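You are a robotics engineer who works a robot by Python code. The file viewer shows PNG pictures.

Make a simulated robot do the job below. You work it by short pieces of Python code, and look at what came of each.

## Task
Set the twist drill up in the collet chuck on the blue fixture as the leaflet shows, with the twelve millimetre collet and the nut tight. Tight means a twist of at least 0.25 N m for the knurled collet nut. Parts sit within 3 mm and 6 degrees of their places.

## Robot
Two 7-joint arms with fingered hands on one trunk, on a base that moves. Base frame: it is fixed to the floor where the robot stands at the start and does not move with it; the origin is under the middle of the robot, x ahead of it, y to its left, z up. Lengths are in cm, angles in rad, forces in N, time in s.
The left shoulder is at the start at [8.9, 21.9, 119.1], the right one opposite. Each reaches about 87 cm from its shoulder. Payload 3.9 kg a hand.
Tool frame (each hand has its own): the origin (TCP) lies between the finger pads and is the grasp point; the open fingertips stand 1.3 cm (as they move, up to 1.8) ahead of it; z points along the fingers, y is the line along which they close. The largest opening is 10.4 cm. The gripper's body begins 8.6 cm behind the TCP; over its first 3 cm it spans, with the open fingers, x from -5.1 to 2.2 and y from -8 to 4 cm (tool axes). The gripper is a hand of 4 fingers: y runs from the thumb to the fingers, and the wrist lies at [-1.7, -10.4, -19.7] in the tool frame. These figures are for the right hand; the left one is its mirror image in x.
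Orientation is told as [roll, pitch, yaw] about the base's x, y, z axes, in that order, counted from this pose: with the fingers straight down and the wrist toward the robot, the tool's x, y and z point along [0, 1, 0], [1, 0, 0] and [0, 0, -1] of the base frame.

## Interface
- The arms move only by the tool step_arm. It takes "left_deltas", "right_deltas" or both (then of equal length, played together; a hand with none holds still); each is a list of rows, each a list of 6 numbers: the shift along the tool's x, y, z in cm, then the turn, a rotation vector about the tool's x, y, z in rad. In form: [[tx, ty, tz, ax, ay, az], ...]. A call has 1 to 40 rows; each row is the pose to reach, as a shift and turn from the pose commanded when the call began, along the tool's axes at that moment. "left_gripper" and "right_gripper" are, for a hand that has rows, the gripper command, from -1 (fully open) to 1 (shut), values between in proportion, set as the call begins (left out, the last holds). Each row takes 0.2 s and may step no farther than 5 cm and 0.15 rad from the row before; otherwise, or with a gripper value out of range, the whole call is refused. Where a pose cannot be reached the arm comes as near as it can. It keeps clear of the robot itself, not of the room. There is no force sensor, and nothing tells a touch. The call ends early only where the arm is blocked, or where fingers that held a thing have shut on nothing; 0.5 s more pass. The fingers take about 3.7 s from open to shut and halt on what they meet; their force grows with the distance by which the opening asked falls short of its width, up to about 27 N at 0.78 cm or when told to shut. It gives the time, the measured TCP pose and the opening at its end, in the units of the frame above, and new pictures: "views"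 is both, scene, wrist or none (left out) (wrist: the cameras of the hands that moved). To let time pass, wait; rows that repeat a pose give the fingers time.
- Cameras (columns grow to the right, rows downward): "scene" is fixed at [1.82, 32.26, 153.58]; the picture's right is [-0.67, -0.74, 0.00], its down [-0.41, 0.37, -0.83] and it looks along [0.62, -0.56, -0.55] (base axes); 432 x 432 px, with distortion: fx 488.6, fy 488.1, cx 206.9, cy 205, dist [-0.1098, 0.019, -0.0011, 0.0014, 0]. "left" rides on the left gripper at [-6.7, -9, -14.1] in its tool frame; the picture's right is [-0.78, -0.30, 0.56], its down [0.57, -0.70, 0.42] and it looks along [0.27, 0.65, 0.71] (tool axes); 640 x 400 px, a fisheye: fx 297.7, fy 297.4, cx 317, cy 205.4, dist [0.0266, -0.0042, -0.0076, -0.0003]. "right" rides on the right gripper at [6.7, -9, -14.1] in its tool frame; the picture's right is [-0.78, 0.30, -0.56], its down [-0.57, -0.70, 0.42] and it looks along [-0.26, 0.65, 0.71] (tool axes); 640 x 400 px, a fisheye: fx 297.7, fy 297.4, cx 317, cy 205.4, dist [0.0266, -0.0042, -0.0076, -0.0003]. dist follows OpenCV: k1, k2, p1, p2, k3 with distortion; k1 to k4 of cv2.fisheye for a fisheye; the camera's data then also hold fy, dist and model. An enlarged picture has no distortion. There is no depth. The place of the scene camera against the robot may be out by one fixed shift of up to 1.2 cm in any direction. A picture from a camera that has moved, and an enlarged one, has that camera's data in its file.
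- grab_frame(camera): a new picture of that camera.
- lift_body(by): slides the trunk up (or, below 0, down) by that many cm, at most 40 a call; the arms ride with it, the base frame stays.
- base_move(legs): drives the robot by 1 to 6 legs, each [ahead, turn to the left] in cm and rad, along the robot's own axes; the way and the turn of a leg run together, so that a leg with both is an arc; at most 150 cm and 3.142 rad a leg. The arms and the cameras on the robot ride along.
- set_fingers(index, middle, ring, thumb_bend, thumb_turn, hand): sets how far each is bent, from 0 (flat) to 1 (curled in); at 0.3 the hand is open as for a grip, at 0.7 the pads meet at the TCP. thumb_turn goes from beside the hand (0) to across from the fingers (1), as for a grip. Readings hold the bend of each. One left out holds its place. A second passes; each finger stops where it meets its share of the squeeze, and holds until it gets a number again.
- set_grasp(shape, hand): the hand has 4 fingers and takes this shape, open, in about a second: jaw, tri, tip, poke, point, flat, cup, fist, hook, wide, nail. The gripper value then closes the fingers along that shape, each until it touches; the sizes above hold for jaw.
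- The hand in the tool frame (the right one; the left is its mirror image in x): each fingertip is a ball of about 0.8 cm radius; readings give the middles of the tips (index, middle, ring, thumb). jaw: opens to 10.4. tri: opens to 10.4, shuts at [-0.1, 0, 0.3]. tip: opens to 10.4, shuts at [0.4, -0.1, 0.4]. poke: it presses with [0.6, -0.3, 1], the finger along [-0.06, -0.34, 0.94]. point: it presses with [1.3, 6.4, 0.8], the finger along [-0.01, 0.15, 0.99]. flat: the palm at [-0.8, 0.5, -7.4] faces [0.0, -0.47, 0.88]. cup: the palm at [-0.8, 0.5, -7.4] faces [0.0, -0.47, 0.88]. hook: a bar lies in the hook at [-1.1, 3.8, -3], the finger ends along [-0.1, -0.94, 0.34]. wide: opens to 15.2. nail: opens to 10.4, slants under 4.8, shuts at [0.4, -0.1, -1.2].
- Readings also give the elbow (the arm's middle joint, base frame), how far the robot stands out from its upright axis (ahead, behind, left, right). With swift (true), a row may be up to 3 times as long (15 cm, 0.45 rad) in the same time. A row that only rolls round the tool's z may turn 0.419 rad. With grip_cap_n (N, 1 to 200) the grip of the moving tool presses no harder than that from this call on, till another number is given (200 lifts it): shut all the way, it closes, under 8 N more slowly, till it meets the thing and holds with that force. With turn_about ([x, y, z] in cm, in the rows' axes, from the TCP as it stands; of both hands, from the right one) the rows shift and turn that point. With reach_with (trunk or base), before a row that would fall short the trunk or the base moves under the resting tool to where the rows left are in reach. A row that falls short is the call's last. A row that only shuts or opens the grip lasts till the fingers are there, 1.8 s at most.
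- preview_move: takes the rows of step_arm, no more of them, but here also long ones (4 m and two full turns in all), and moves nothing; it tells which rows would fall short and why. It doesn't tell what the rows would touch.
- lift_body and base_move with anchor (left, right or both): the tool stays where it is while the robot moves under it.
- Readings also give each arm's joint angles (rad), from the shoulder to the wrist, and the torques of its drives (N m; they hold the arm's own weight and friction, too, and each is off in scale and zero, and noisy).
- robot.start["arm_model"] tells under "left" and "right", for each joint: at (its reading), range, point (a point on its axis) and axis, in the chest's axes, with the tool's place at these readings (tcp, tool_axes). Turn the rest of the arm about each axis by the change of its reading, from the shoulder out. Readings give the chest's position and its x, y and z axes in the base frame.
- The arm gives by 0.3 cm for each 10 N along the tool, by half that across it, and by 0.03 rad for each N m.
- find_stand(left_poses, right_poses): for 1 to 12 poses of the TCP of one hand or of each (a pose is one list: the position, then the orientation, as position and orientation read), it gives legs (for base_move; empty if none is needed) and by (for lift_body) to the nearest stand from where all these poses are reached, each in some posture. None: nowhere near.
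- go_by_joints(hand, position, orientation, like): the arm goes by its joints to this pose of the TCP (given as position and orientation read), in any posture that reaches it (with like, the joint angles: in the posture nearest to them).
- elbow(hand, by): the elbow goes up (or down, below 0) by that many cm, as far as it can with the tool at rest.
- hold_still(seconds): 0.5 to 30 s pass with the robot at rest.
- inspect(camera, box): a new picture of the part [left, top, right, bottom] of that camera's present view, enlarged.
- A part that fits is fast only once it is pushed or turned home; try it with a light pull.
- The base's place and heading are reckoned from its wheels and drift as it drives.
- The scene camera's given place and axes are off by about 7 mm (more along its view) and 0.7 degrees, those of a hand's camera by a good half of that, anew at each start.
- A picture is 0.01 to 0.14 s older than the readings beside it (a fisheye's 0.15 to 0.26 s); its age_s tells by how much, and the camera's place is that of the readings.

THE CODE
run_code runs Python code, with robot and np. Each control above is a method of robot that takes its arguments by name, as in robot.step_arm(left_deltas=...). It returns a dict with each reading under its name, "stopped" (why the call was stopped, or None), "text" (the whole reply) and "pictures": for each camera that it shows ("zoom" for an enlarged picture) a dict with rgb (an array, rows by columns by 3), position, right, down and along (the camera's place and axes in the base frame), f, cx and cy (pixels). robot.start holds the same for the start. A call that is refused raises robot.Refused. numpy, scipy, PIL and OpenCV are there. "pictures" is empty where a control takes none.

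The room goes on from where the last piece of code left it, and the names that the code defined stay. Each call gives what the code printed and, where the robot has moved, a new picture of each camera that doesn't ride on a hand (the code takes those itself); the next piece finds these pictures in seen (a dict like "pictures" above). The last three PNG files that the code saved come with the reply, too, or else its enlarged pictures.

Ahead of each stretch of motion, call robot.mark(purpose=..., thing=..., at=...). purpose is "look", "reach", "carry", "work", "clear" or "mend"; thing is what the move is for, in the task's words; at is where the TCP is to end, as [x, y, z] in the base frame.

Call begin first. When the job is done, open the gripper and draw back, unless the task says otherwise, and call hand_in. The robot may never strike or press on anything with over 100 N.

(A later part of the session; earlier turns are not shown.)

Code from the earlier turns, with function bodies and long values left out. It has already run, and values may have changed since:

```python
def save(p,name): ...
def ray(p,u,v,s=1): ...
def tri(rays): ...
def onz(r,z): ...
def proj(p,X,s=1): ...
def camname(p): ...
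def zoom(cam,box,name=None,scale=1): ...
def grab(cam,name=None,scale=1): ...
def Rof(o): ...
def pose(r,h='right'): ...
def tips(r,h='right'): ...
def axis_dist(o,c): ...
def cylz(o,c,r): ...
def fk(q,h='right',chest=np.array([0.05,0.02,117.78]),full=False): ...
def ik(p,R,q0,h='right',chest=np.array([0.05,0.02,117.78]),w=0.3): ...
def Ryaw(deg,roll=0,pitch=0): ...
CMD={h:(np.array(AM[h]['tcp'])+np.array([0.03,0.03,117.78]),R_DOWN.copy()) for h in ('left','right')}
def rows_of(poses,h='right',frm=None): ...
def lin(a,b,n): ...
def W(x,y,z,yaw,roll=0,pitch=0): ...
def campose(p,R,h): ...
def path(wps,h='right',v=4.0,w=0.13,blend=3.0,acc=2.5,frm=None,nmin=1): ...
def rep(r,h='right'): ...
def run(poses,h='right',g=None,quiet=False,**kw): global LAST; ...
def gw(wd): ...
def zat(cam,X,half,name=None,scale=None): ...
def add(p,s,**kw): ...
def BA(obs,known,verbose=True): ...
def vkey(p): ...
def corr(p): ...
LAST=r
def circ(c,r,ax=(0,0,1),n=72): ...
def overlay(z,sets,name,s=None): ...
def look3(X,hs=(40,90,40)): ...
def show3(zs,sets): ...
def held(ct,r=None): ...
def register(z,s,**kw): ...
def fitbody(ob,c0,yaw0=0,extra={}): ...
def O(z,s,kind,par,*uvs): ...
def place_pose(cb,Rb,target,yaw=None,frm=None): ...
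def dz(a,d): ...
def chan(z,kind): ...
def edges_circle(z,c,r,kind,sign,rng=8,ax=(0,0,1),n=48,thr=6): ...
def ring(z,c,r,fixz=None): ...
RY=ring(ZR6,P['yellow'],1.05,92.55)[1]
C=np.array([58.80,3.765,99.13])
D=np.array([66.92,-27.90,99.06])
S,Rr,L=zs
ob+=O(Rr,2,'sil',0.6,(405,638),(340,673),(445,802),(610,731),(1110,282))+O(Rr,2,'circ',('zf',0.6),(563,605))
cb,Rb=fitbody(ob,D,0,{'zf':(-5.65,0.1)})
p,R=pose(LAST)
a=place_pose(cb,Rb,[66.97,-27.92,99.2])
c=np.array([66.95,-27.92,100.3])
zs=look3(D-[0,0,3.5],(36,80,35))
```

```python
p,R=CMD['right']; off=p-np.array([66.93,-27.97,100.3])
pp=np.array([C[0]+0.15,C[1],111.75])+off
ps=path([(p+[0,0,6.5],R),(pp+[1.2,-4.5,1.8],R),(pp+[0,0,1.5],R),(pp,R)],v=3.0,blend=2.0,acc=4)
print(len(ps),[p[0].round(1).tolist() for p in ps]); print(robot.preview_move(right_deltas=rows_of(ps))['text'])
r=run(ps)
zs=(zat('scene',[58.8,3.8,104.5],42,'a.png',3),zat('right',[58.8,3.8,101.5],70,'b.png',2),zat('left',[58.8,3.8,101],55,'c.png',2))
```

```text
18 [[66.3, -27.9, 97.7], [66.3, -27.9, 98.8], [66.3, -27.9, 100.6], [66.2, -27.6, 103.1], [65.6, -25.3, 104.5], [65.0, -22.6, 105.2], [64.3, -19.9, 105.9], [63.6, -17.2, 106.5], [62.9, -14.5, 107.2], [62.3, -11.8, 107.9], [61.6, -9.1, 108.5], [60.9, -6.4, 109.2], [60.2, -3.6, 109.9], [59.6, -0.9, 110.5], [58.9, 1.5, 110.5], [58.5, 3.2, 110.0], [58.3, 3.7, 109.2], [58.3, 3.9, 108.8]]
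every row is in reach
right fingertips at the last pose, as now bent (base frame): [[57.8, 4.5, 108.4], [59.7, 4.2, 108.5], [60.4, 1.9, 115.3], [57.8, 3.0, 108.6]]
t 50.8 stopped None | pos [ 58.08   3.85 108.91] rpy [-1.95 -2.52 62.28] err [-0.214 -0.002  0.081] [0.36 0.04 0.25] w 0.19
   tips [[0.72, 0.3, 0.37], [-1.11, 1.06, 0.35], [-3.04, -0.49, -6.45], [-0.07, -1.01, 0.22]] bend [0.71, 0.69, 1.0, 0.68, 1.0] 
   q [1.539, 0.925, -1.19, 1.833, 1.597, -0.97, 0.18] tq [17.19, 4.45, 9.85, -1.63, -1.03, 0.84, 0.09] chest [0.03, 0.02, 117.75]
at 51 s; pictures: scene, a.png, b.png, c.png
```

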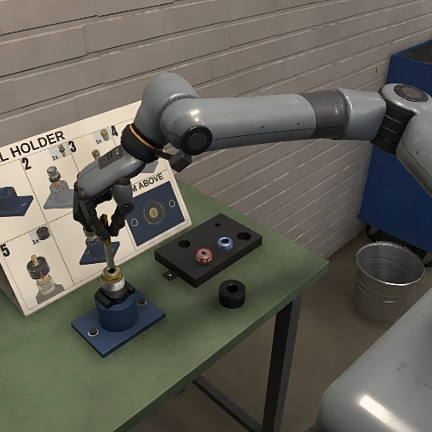

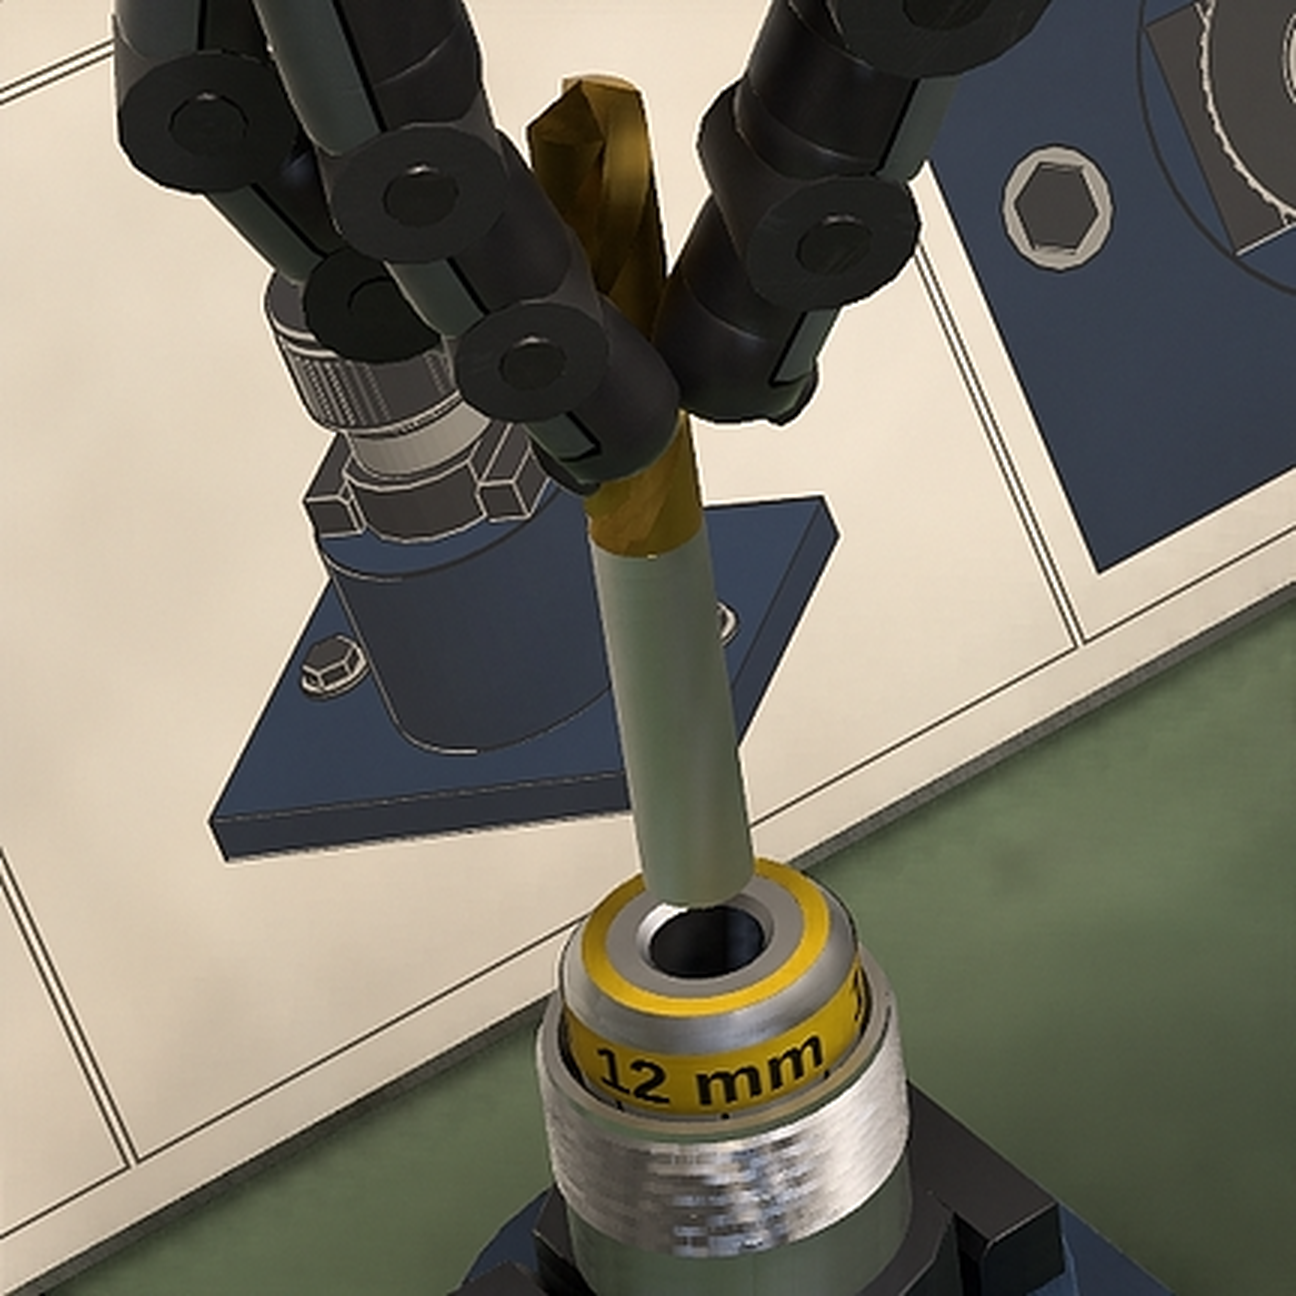

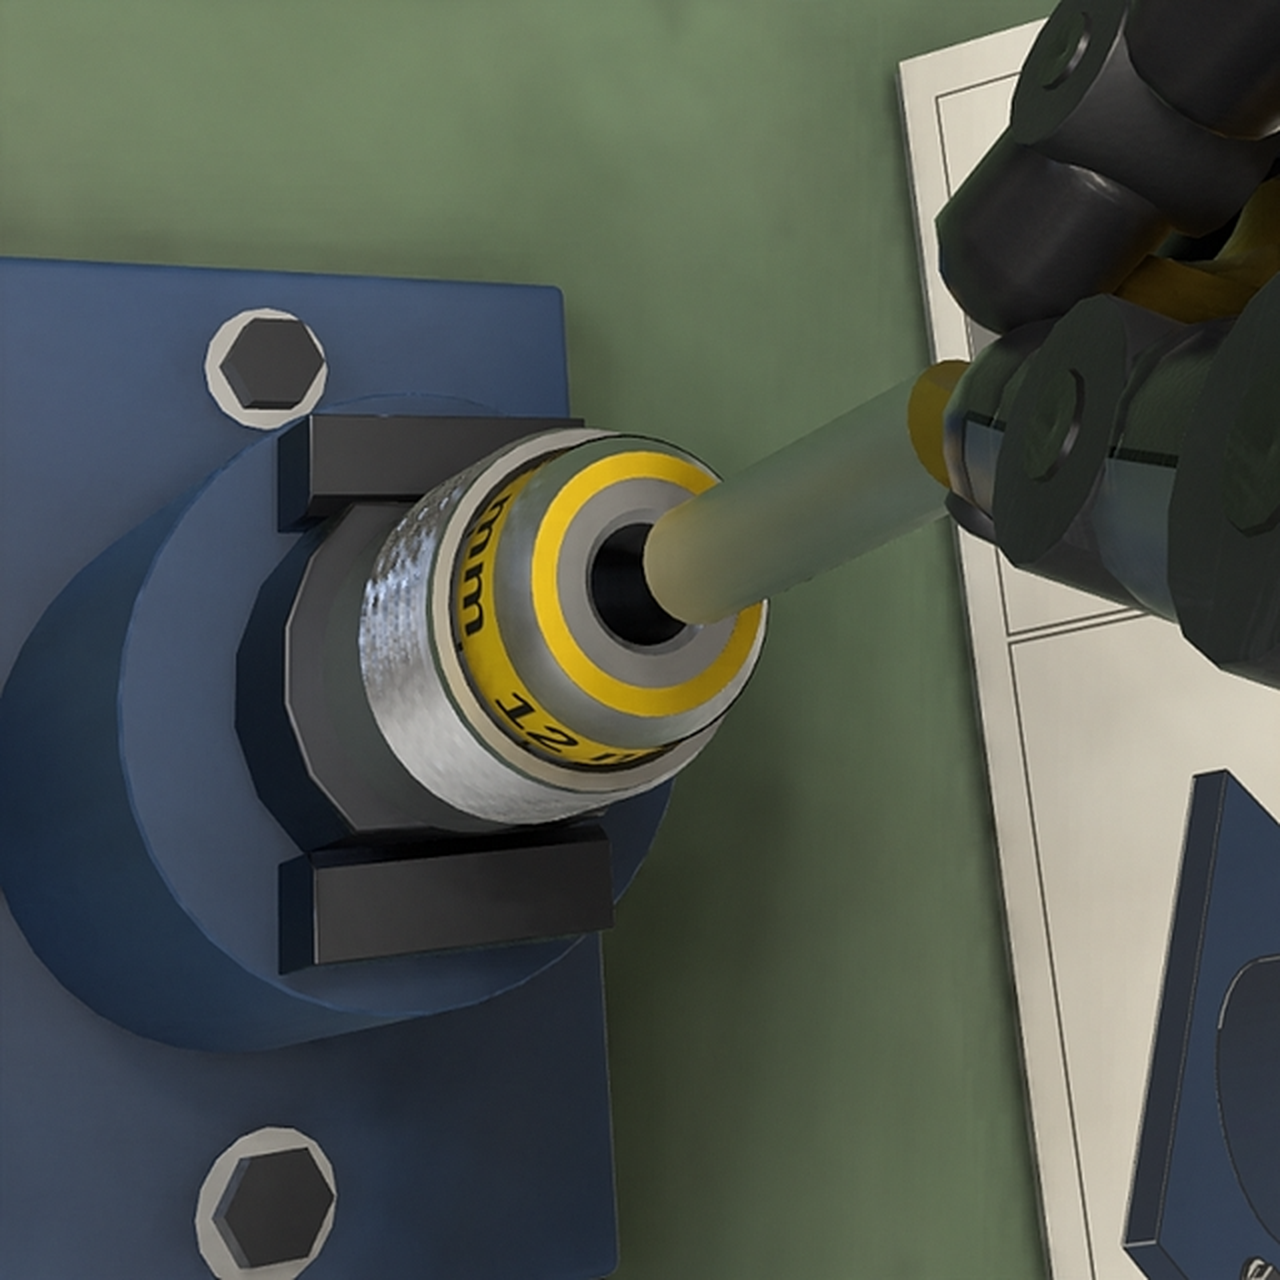

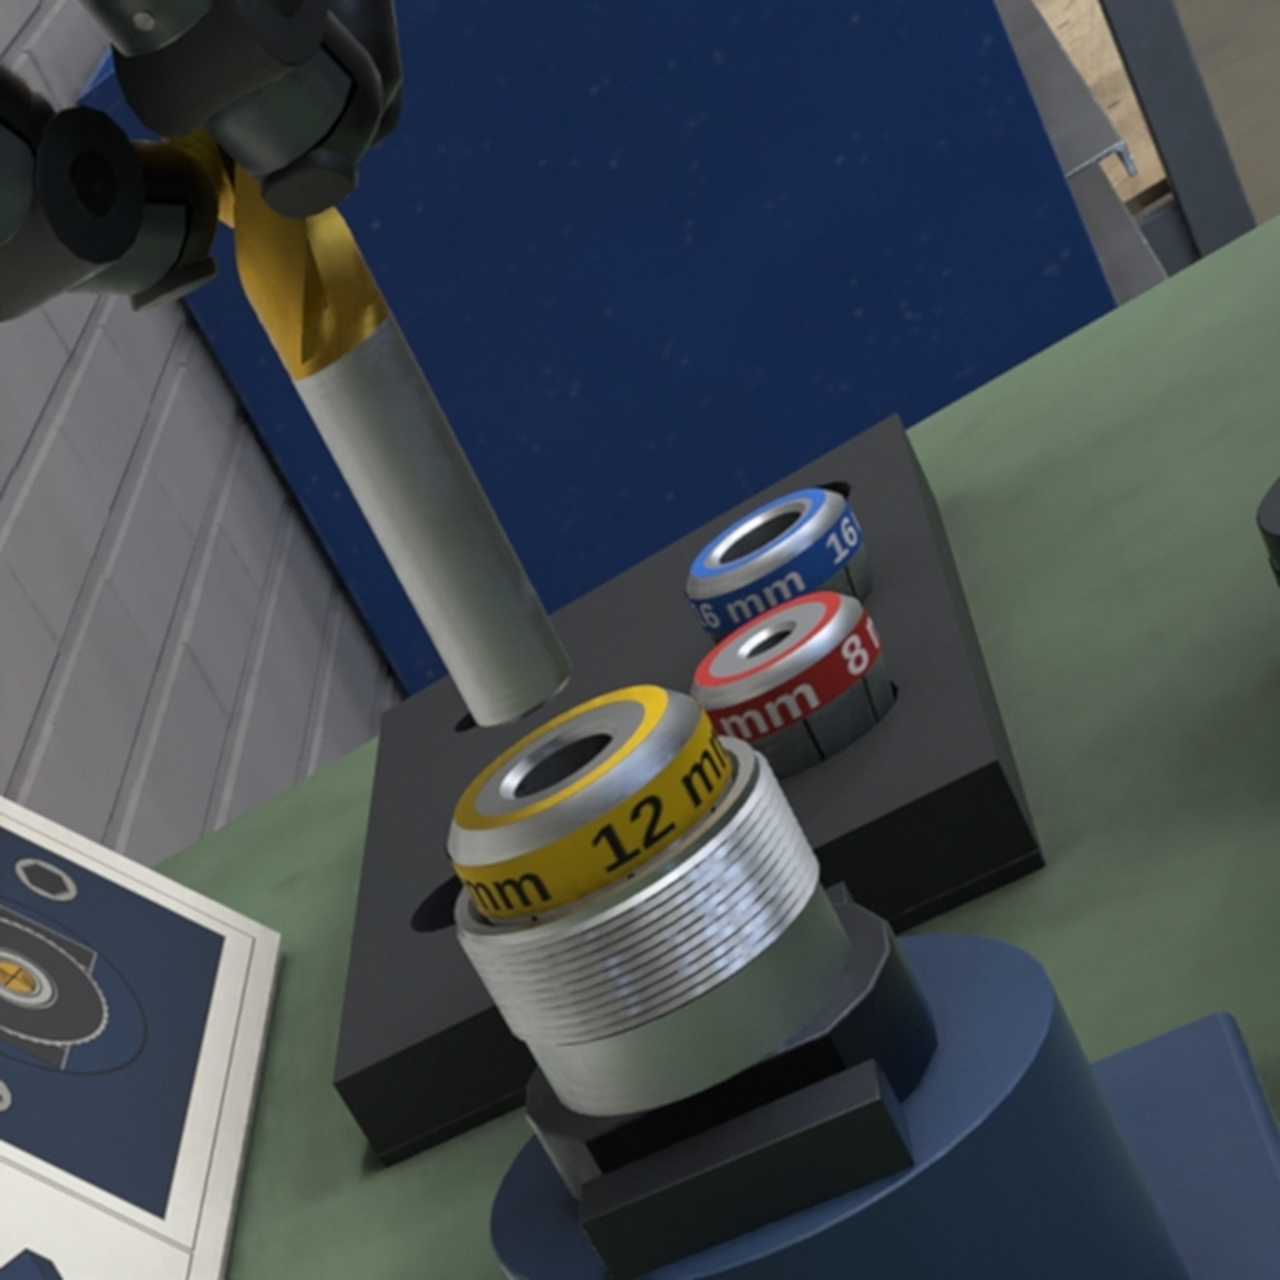

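```python
S,Rr,L=zs
register(Rr,2,boltR=(281,1203),boltL=(279,360),lugR_out_near=(316,963),lugR_out_far=(613,927),lugL_out_near=(310,415),lugL_out_far=(584,419))
register(L,2,lugL_out_near=(881,1093),lugL_out_far=(582,1219),lugR_out_near=(843,881),trayNL=(999,761),trayFL=(333,1083),trayNR=(896,414),red=(767,640),trayFR=(383,713))
ob=[]
for zz in (S,Rr,L):
    c1=ring(zz,np.r_[C[:2],100.38],RY,100.38)[0]; print(c1)
    ob+=O(zz,1,'circ',(0,RY),*edges_circle(zz,c1,RY,'y',1,2,n=20))
ck,Rk=fitbody(ob,np.r_[C[:2],100.38],0)
ob=O(S,3,'pt',(0,0,'zt'),(578,81))+O(S,3,'sil','r',(591,545),(642,875),(705,535),(754,860),(622,745),(736,740))+O(S,3,'circ',('zf','r'),(650,556))+O(S,3,'circ',(0,'r'),(698,908))
ob+=O(L,2,'sil','r',(294,380),(472,715),(391,316),(567,662),(390,560),(480,490))+O(L,2,'circ',('zf','r'),(345,355))+O(L,2,'circ',(0,'r'),(530,708))
ob+=O(Rr,2,'sil','r',(725,481),(915,376),(760,601),(940,517))+O(Rr,2,'circ',('zf','r'),(907,412))+O(Rr,2,'circ',(0,'r'),(643,556),(700,624))
cb,Rb=fitbody(ob,np.r_[C[:2],101.1],0,{'zf':(5,0.2),'zt':(10.7,.2),'r':(0.6,.02)})
print(cb-ck)
```

```text
reg ('right', 47.37, -1.21, 122.43) [ 0.008 -0.062 -0.25 ] [-3.937 -3.423  0.839] res [-0.   1.6 -0.  -1.4 -0.7 -0.1  0.8 -0.6  0.2 -0.2 -0.2  0.5]
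reg ('left', 51.24, 36.8, 113.08) [ 0.073  0.164 -0.   ] [-1.782  2.199 -1.239] res [ 0.3  1.  -0.2  1.   0.9 -0.9 -1.9 -1.3  0.1 -0.3 -0.1  0.8  0.  -0.4  1.1  0.1]
[ 58.79    3.724 100.38 ]
[ 58.788   3.761 100.38 ]
[ 58.782   3.871 100.38 ]
c [ 58.805   3.756 100.342] [0.005 0.006 0.005] tilt x,y,yaw deg [0.2   0.369 0.002] [ 0.308  0.327 57.296] {} 
res [ 0.9 -0.1 -1.4 -2.3 -2.9 -2.5 -2.  -1.5 -1.  -0.4  0.3  1.2  2.2  3.   3.2  3.1  0.8  0.9  0.8  0.8  0.6  0.4 -0.1 -0.4 -0.6 -0.9 -0.7 -0.8 -0.6 -0.4 -0.1
  0.2 -0.3 -0.3  0.3  0.7  0.4  0.6  0.2  0.7  0.7  0.6  0.  -0.5 -0.7 -0.6 -0.5 -0.3 -0.2 -0.1 -0.   0.1]
c [ 58.812   3.71  101.286] [0.012 0.011 0.02 ] tilt x,y,yaw deg [-0.809 -0.916  0.005] [ 0.153  0.225 57.255] {'zf': 4.901, 'zt': 10.589, 'r': 0.589} 
res [-0.   0.1 -0.1 -0.9 -0.7  1.2  2.7 -0.8  2.2  2.1  2.9  0.4  0.8 -0.9 -1.1  0.4 -0.7 -0.2 -0.7  1.1  1.8 -0.5 -1.1 -2.6 -0.2 -1.2 -0.5 -0.6 -0.6]
[ 0.007 -0.045  0.945]
at 51 s; pictures: none, as the robot has not moved
```

```python
a=place_pose(cb,Rb,ck+[0,0,0.2])
r=run(lin(CMD['right'],a,3)+[a])
zs=(zat('scene',[58.8,3.8,103],36),zat('right',[58.8,3.8,101.5],55),zat('left',[58.8,3.8,101],55))
for zz,n in zip(zs,'abc'):
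    c1=ring(zz,ck,RY,ck[2])[0]; print(c1)
    overlay(zz,[circ(c1,RY),circ(c1+[0,0,0.2],0.6,n=36),circ(c1+[0,0,5.1],0.6,n=36)],n+'.png')
```

```text
t 51.7 stopped None | pos [ 58.36   3.76 108.16] rpy [-1.2  -2.64 62.17] err [-0.048 -0.031  0.068] [ 0.   -0.27  0.16] w 0.19
   tips [[0.72, 0.3, 0.37], [-1.11, 1.06, 0.35], [-3.04, -0.49, -6.45], [-0.07, -1.01, 0.22]] bend [0.71, 0.69, 1.0, 0.68, 1.0] 
   q [1.522, 0.922, -1.19, 1.826, 1.599, -0.958, 0.173] tq [17.64, 3.76, 10.29, -1.99, -1.08, 0.88, 0.07] chest [0.03, 0.01, 117.75]
[ 58.831   3.705 100.342]
[ 58.912   3.737 100.342]
[ 58.802   3.783 100.342]
at 52 s; pictures: scene, a.png, b.png, c.png
```

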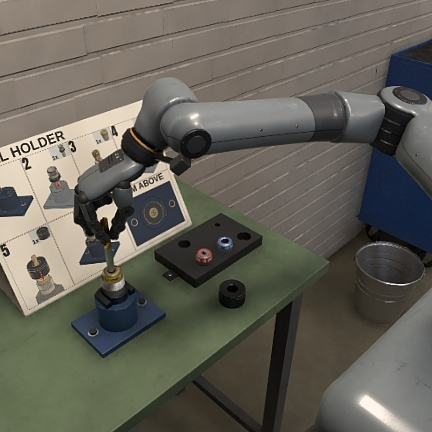

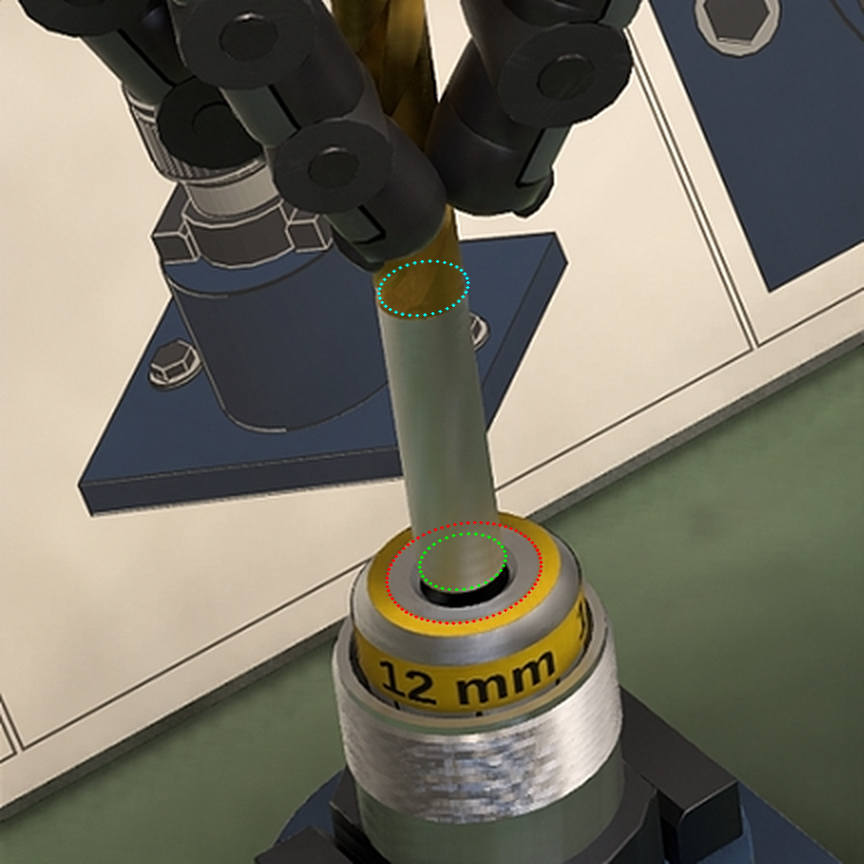

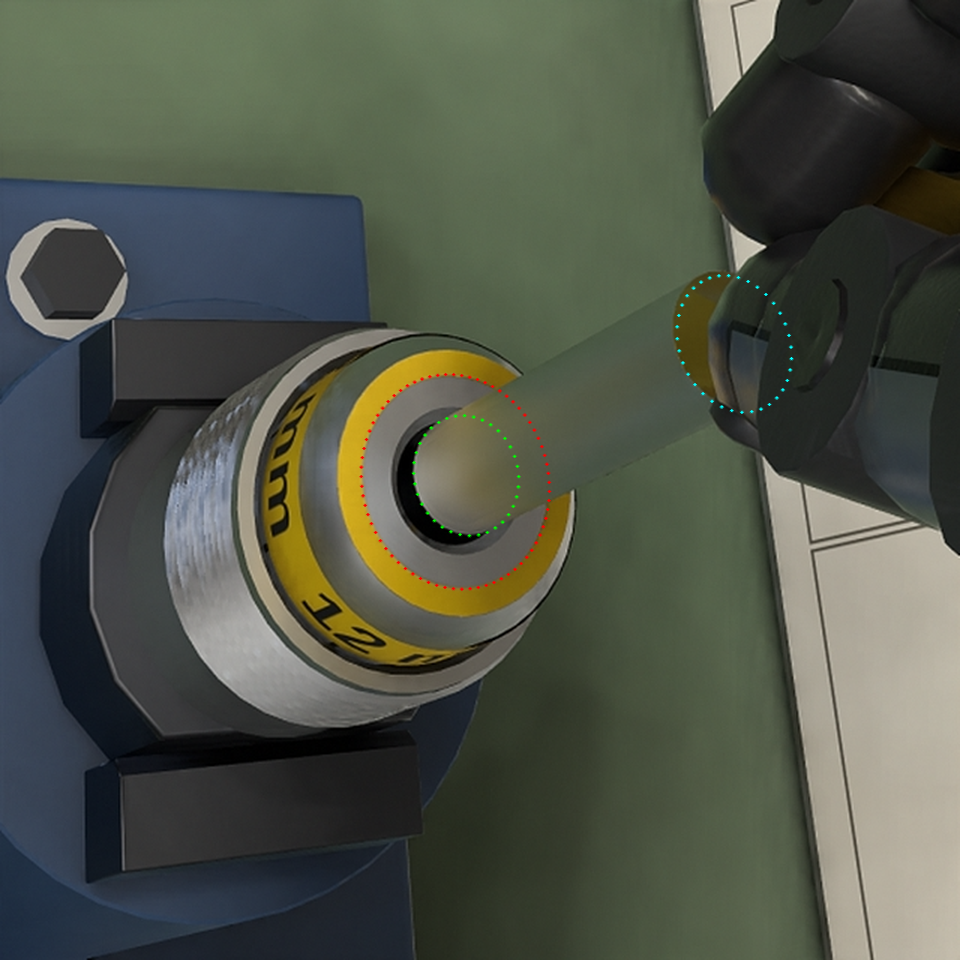

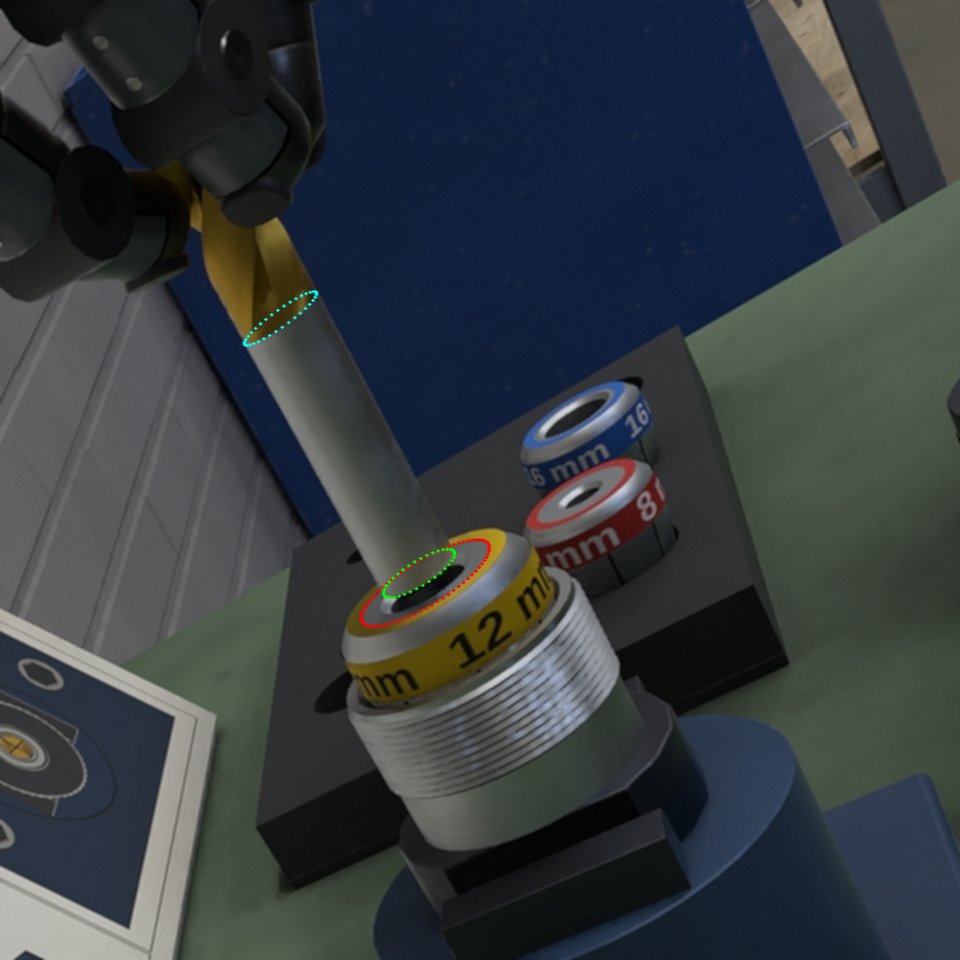

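```python
p,R=CMD['right']; a=(p+[-0.02,-0.02,0],R)
r=run([dz(a,d) for d in (-0.25,-0.55,-0.95,-1.5,-2.1,-2.7,-3.2,-3.6,-3.9,-4.1,-4.1)])
zs=(zat('scene',[58.8,3.8,102],36),zat('right',[58.8,3.8,101.5],65),zat('left',[58.8,3.8,101],55))
for zz,n in zip(zs,'abc'):
    c1=ring(zz,ck,RY,ck[2])[0]; print(c1)
    overlay(zz,[circ(c1,RY),circ(c1+[0,0,1.0],0.6,n=36),circ(c1+[0,0,6.35],0.6,n=36)],n+'.png')
```

```text
t 54.0 stopped None | pos [ 58.42   3.86 104.  ] rpy [-1.2  -2.64 62.17] err [0.032 0.089 0.008] [ 0.   -0.27  0.16] w 0.18
   tips [[0.72, 0.3, 0.37], [-1.11, 1.06, 0.35], [-3.04, -0.49, -6.45], [-0.07, -1.01, 0.22]] bend [0.71, 0.69, 1.0, 0.68, 1.0] 
   q [1.459, 0.908, -1.23, 1.843, 1.517, -0.899, 0.188] tq [17.69, 3.58, 10.6, -1.43, -1.06, 0.88, 0.11] chest [0.03, 0.0, 117.75]
[ 58.847   3.714 100.342]
[ 58.94    3.749 100.342]
[ 58.919   3.553 100.342]
at 54 s; pictures: scene, a.png, b.png, c.png
```

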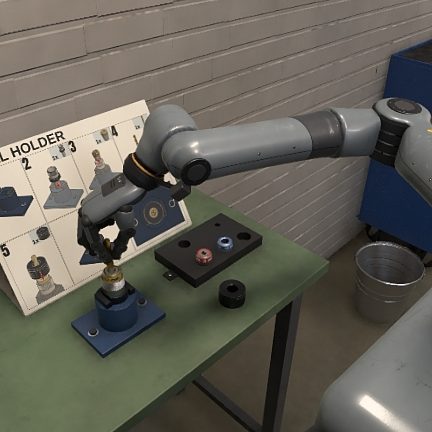

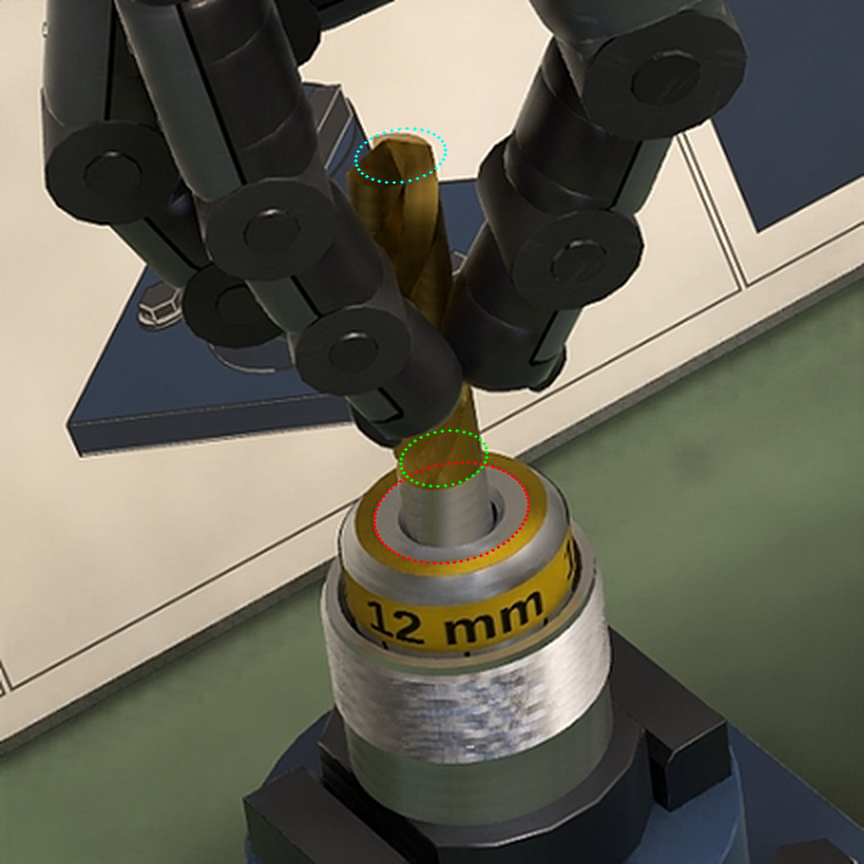

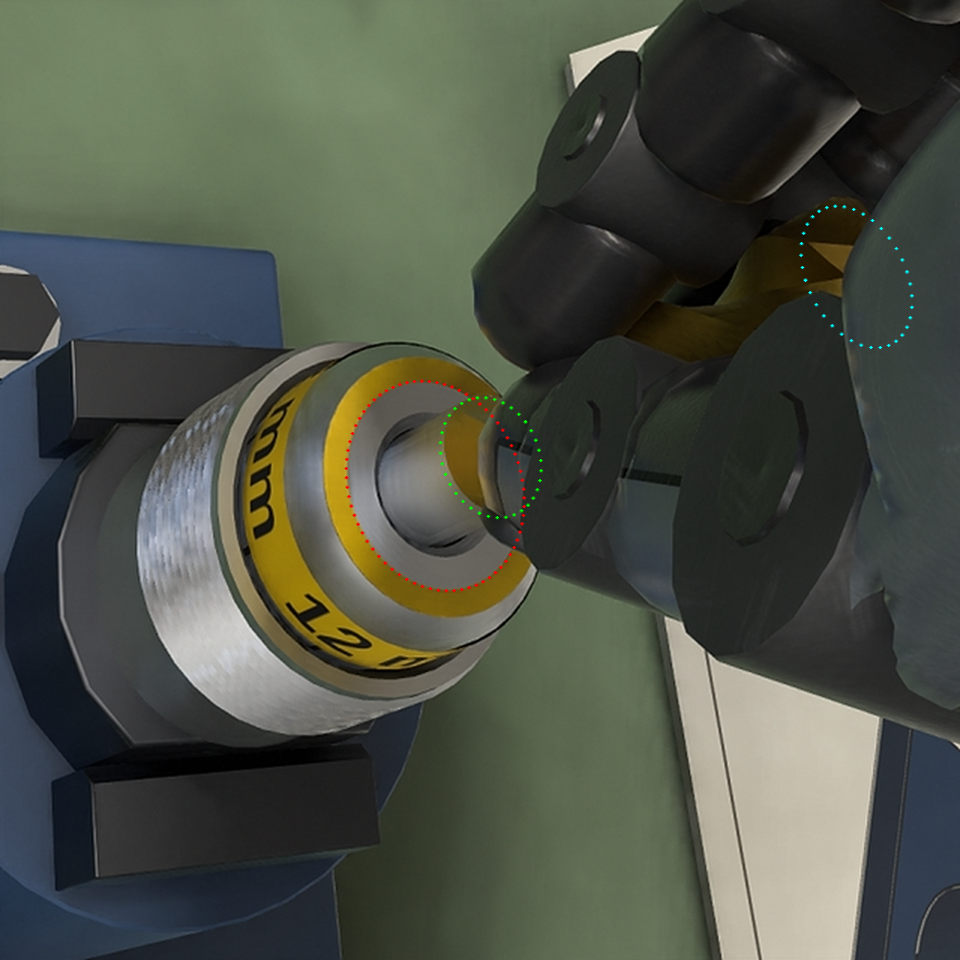

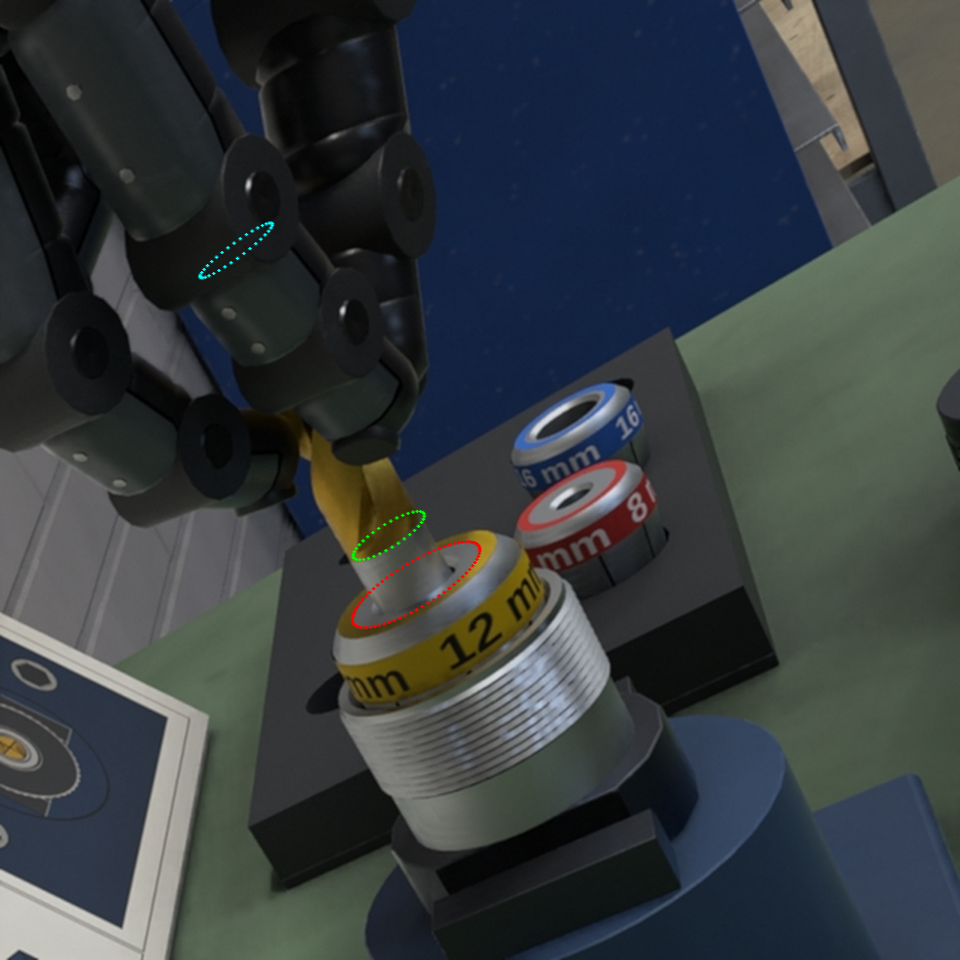

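```python
p,R=CMD['right']; a=(p+[-0.05,-0.07,0],R)
r=run([dz(a,d) for d in (-0.2,-0.38,-0.38)])
zs=(zat('scene',[58.8,3.8,102],36),zat('left',[58.8,3.8,101],45))
for zz,n in zip(zs,'abc'):
    c1=ring(zz,ck,RY,ck[2])[0]; print(c1)
    overlay(zz,[circ(c1,RY),circ(c1+[0,0,0.8],0.6,n=36),circ(c1+[0,0,6.15],0.6,n=36)],n+'.png')
```

```text
t 54.9 stopped None | pos [ 58.26   3.75 103.99] rpy [-1.38 -2.64 62.22] err [-0.078  0.049  0.378] [-0.08 -0.43  0.21] w 0.16
   tips [[0.65, 0.27, 0.35], [-1.13, 1.02, 0.39], [-3.04, -0.49, -6.45], [-0.02, -0.99, 0.29]] bend [0.71, 0.69, 1.0, 0.69, 1.0] 
   q [1.464, 0.918, -1.248, 1.854, 1.517, -0.883, 0.192] tq [15.22, 3.81, 7.6, -0.84, -0.47, 0.2, 0.04] chest [-0.05, 0.09, 117.72]
[ 58.827   3.704 100.342]
[ 58.932   3.207 100.342]
at 55 s; pictures: scene, a.png, b.png
```

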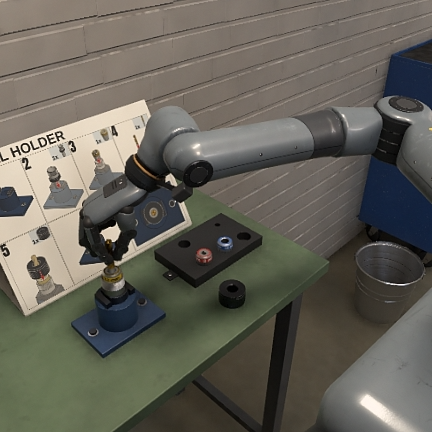

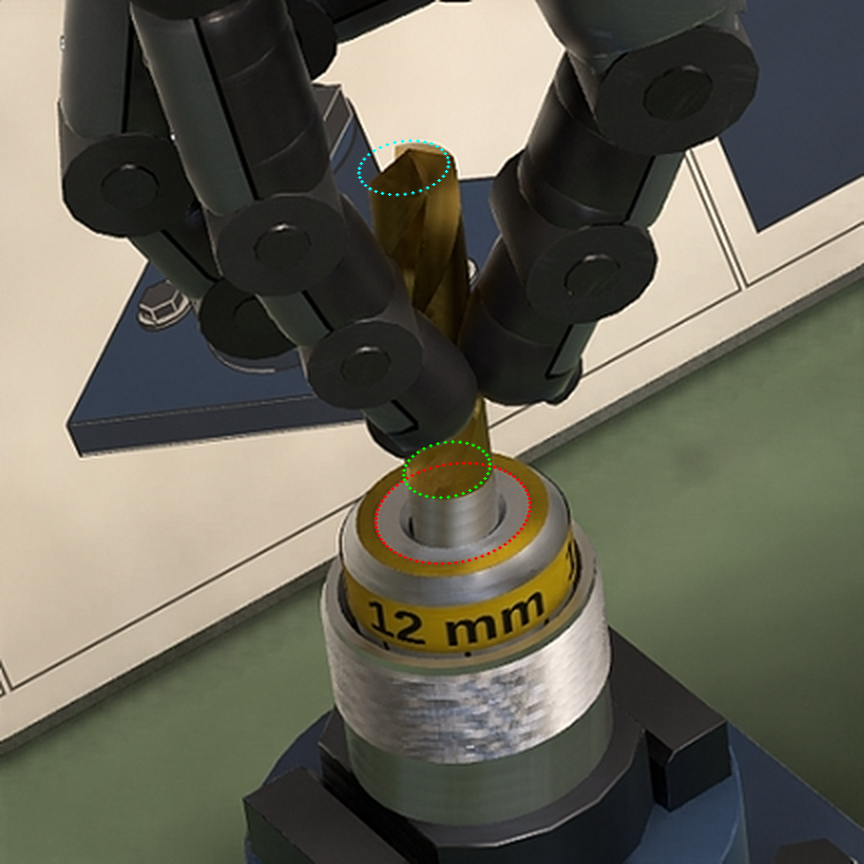

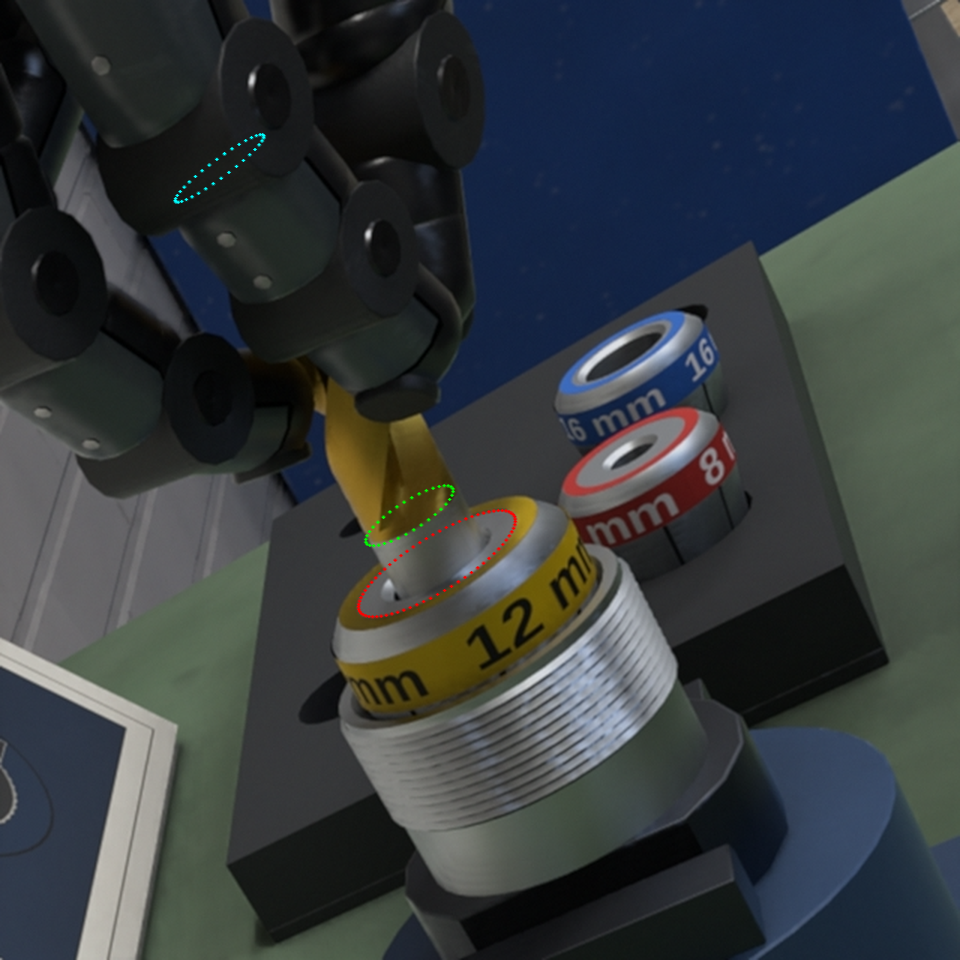

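```python
robot.mark(purpose='clear',thing='twist drill',at=[58.5,3.75,109.5])
p,R=CMD['right']; a=(p+[0.05,0.03,0.3],R)
r=run([a]*3,g=gw(6.6))
N=np.array([49.53,-15.70,90.84]); Rp=Ryaw(90); pp=np.array([N[0],N[1],90.25])-Rp@[-0.08,0.05,0]
robot.mark(purpose='reach',thing='knurled collet nut',at=pp.tolist())
ps=path([(np.array([58.6,3.75,111.3]),Ryaw(63)),(pp+[3,6.5,18],Ryaw(80)),(pp+[0,0,7],Rp),(pp+[0,0,2.3],Rp)],v=3.6,w=0.12,blend=2.2,acc=3.5)
print(len(ps),[p[0].round(1).tolist() for p in ps]); pv=robot.preview_move(right_deltas=rows_of(ps))['text']; print(pv)
if 'every row' in pv and r['right_width']>1.6:
    r=run(ps)
    zs=look3(N+[0,0,0.5],(40,90,40)); show3(zs,[circ(N,2.48),circ(N,1.15)])
```

```text
t 56.0 stopped None | pos [ 58.2    3.69 104.  ] rpy [-1.2  -2.64 62.17] err [-0.188 -0.041  0.088] [ 0.   -0.27  0.16] w 2.25
   tips [[0.92, 1.97, 0.43], [-1.17, 2.45, 0.45], [-2.96, -0.6, -5.92], [0.02, -2.27, 0.26]] bend [0.6, 0.58, 0.99, 0.6, 1.0] 
   q [1.466, 0.918, -1.246, 1.852, 1.522, -0.887, 0.19] tq [16.99, 4.02, 9.87, -0.97, -0.94, 0.81, 0.06] chest [0.0, 0.08, 117.71]
15 [[58.4, 3.7, 104.4], [58.4, 3.7, 105.8], [58.5, 3.7, 108.2], [58.1, 2.6, 110.9], [56.7, -0.3, 110.3], [55.3, -3.3, 109.7], [53.9, -6.2, 109.0], [52.6, -9.0, 107.9], [51.7, -11.0, 105.4], [50.9, -12.6, 102.6], [50.1, -14.3, 99.8], [49.5, -15.6, 96.8], [49.5, -15.8, 94.5], [49.5, -15.8, 93.0], [49.5, -15.8, 92.6]]
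every row is in reach
right fingertips at the last pose, as now bent (base frame): [[48.5, -13.1, 92.2], [50.5, -12.8, 92.2], [52.4, -16.4, 98.3], [49.4, -18.5, 92.3]]
t 59.8 stopped None | pos [ 49.43 -15.82  92.59] rpy [ 0.29 -0.11 90.01] err [-0.02 -0.07  0.04] [0.11 0.29 0.01] w 6.76
   tips [[0.99, 4.13, 0.38], [-1.08, 4.11, 0.4], [-2.98, -0.68, -5.47], [-0.1, -4.23, 0.27]] bend [0.45, 0.45, 0.95, 0.44, 1.0] 
   q [1.025, 1.361, -1.065, 2.032, 2.009, -0.991, -0.843] tq [13.75, 4.81, 8.4, -0.77, -0.2, 0.47, 0.08] chest [0.11, 0.01, 117.74]
at 60 s; pictures: scene, a.png, b.png, c.png
```

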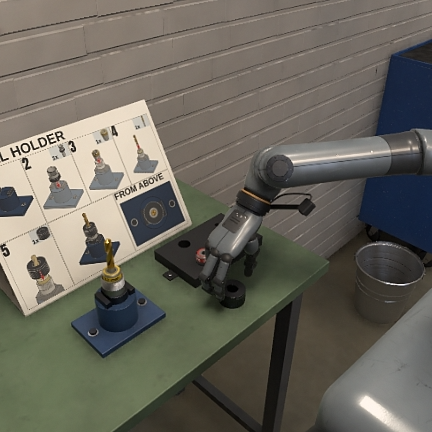

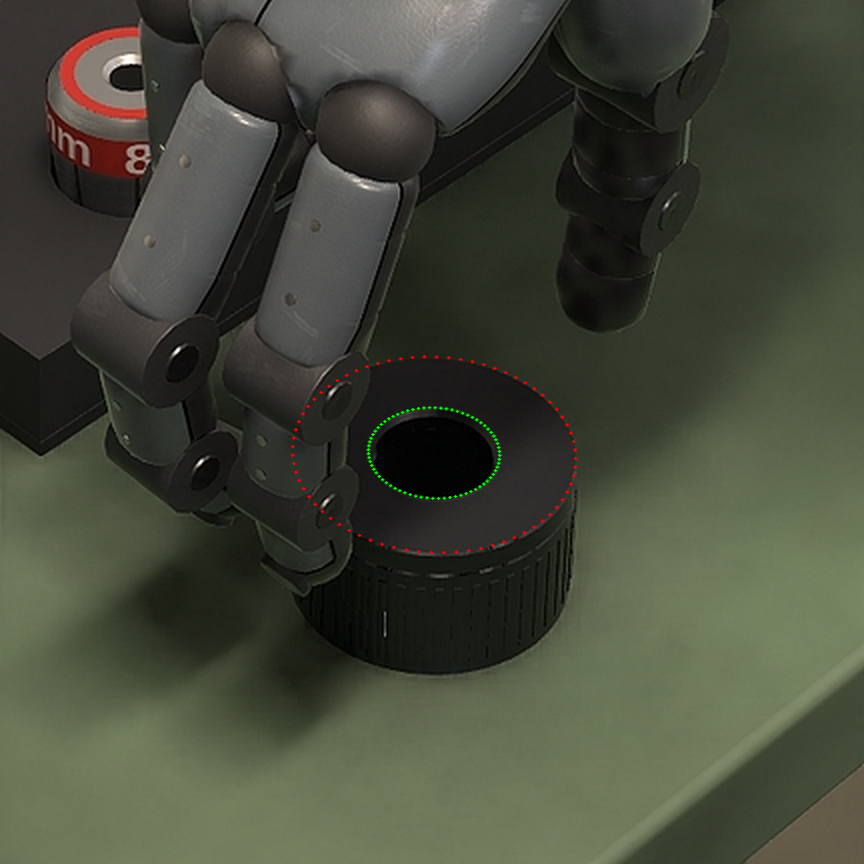

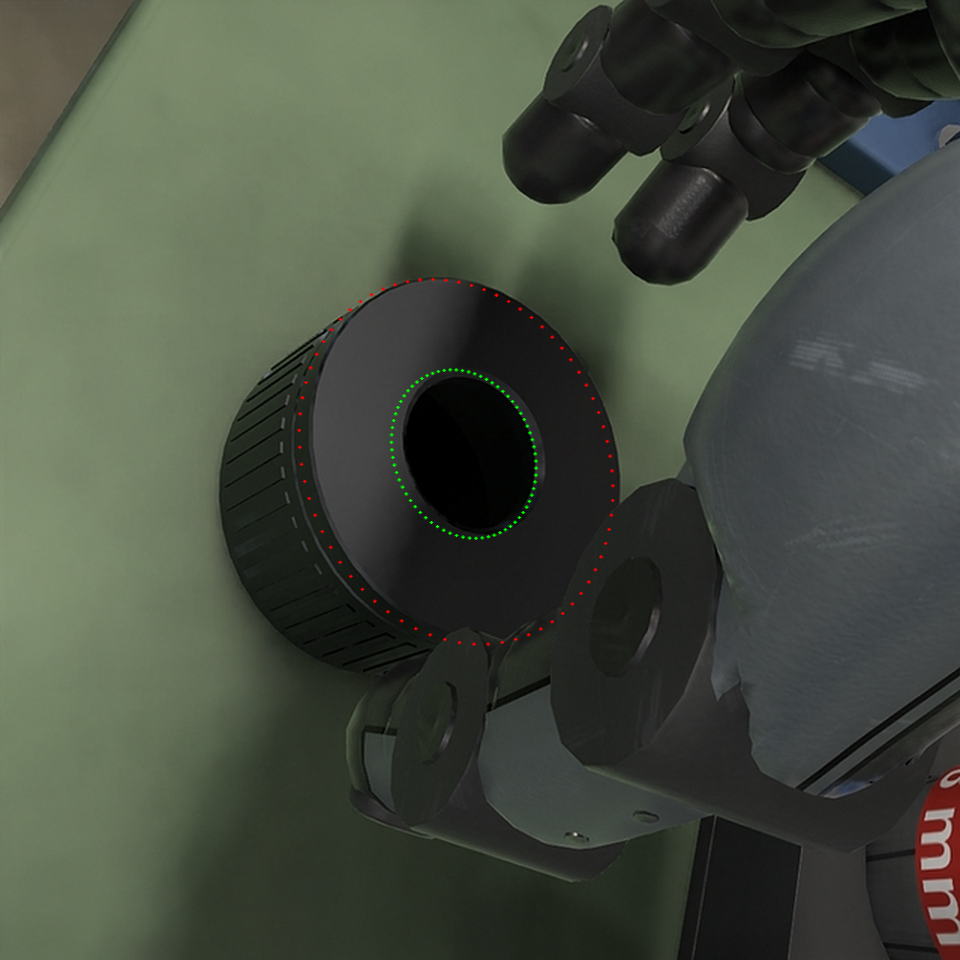

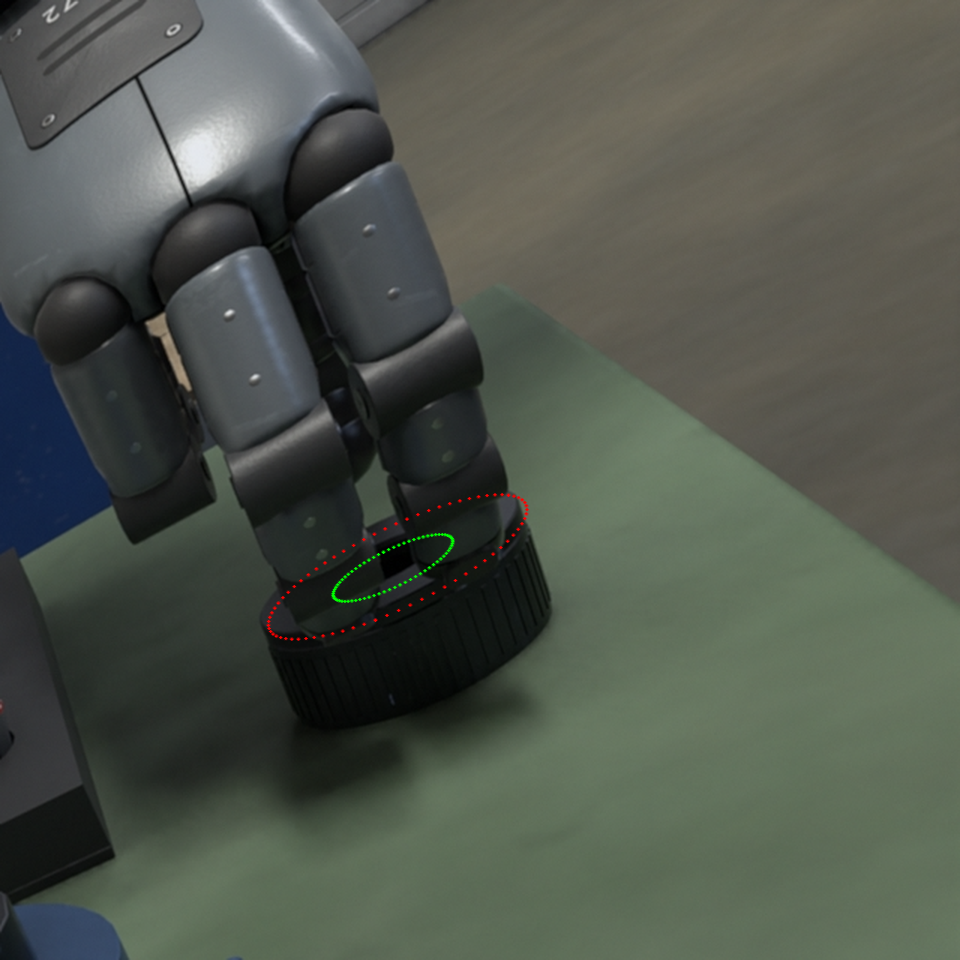

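```python
p,R=CMD['right']; g=(np.array([p[0]+0.07,p[1]+0.03,90.25]),R)
r=run(path([g],v=1.0,acc=2),quiet=True)
r=run([g]*5,g=1,grip_cap_n=20)
zs=look3(N+[0,0,0.5],(40,90,40)); show3(zs[:2],[circ(N,2.48),circ(N,1.15)])
ZD=zat('left',[58.8,3.8,101.5],62,'c.png',2); ZDs=zat('scene',[58.8,3.8,101.5],36)
```

```text
t 63.5 stopped None | pos [ 49.49 -15.81  90.24] rpy [ 0.17 -0.06 90.01] err [-0.03 -0.09 -0.01] [0.06 0.17 0.01] w 4.0
   tips [[0.93, 2.66, 0.4], [-1.07, 2.75, 0.38], [-3.04, -0.63, -6.4], [0.06, -3.15, 0.23]] bend [0.55, 0.56, 1.0, 0.55, 1.0] 
   q [1.005, 1.335, -1.11, 2.014, 1.977, -0.949, -0.866] tq [13.92, 5.35, 9.46, -0.4, -0.18, 0.59, 0.05] chest [-0.13, -0.03, 117.94]
at 64 s; pictures: scene, a.png, b.png, c.png
```

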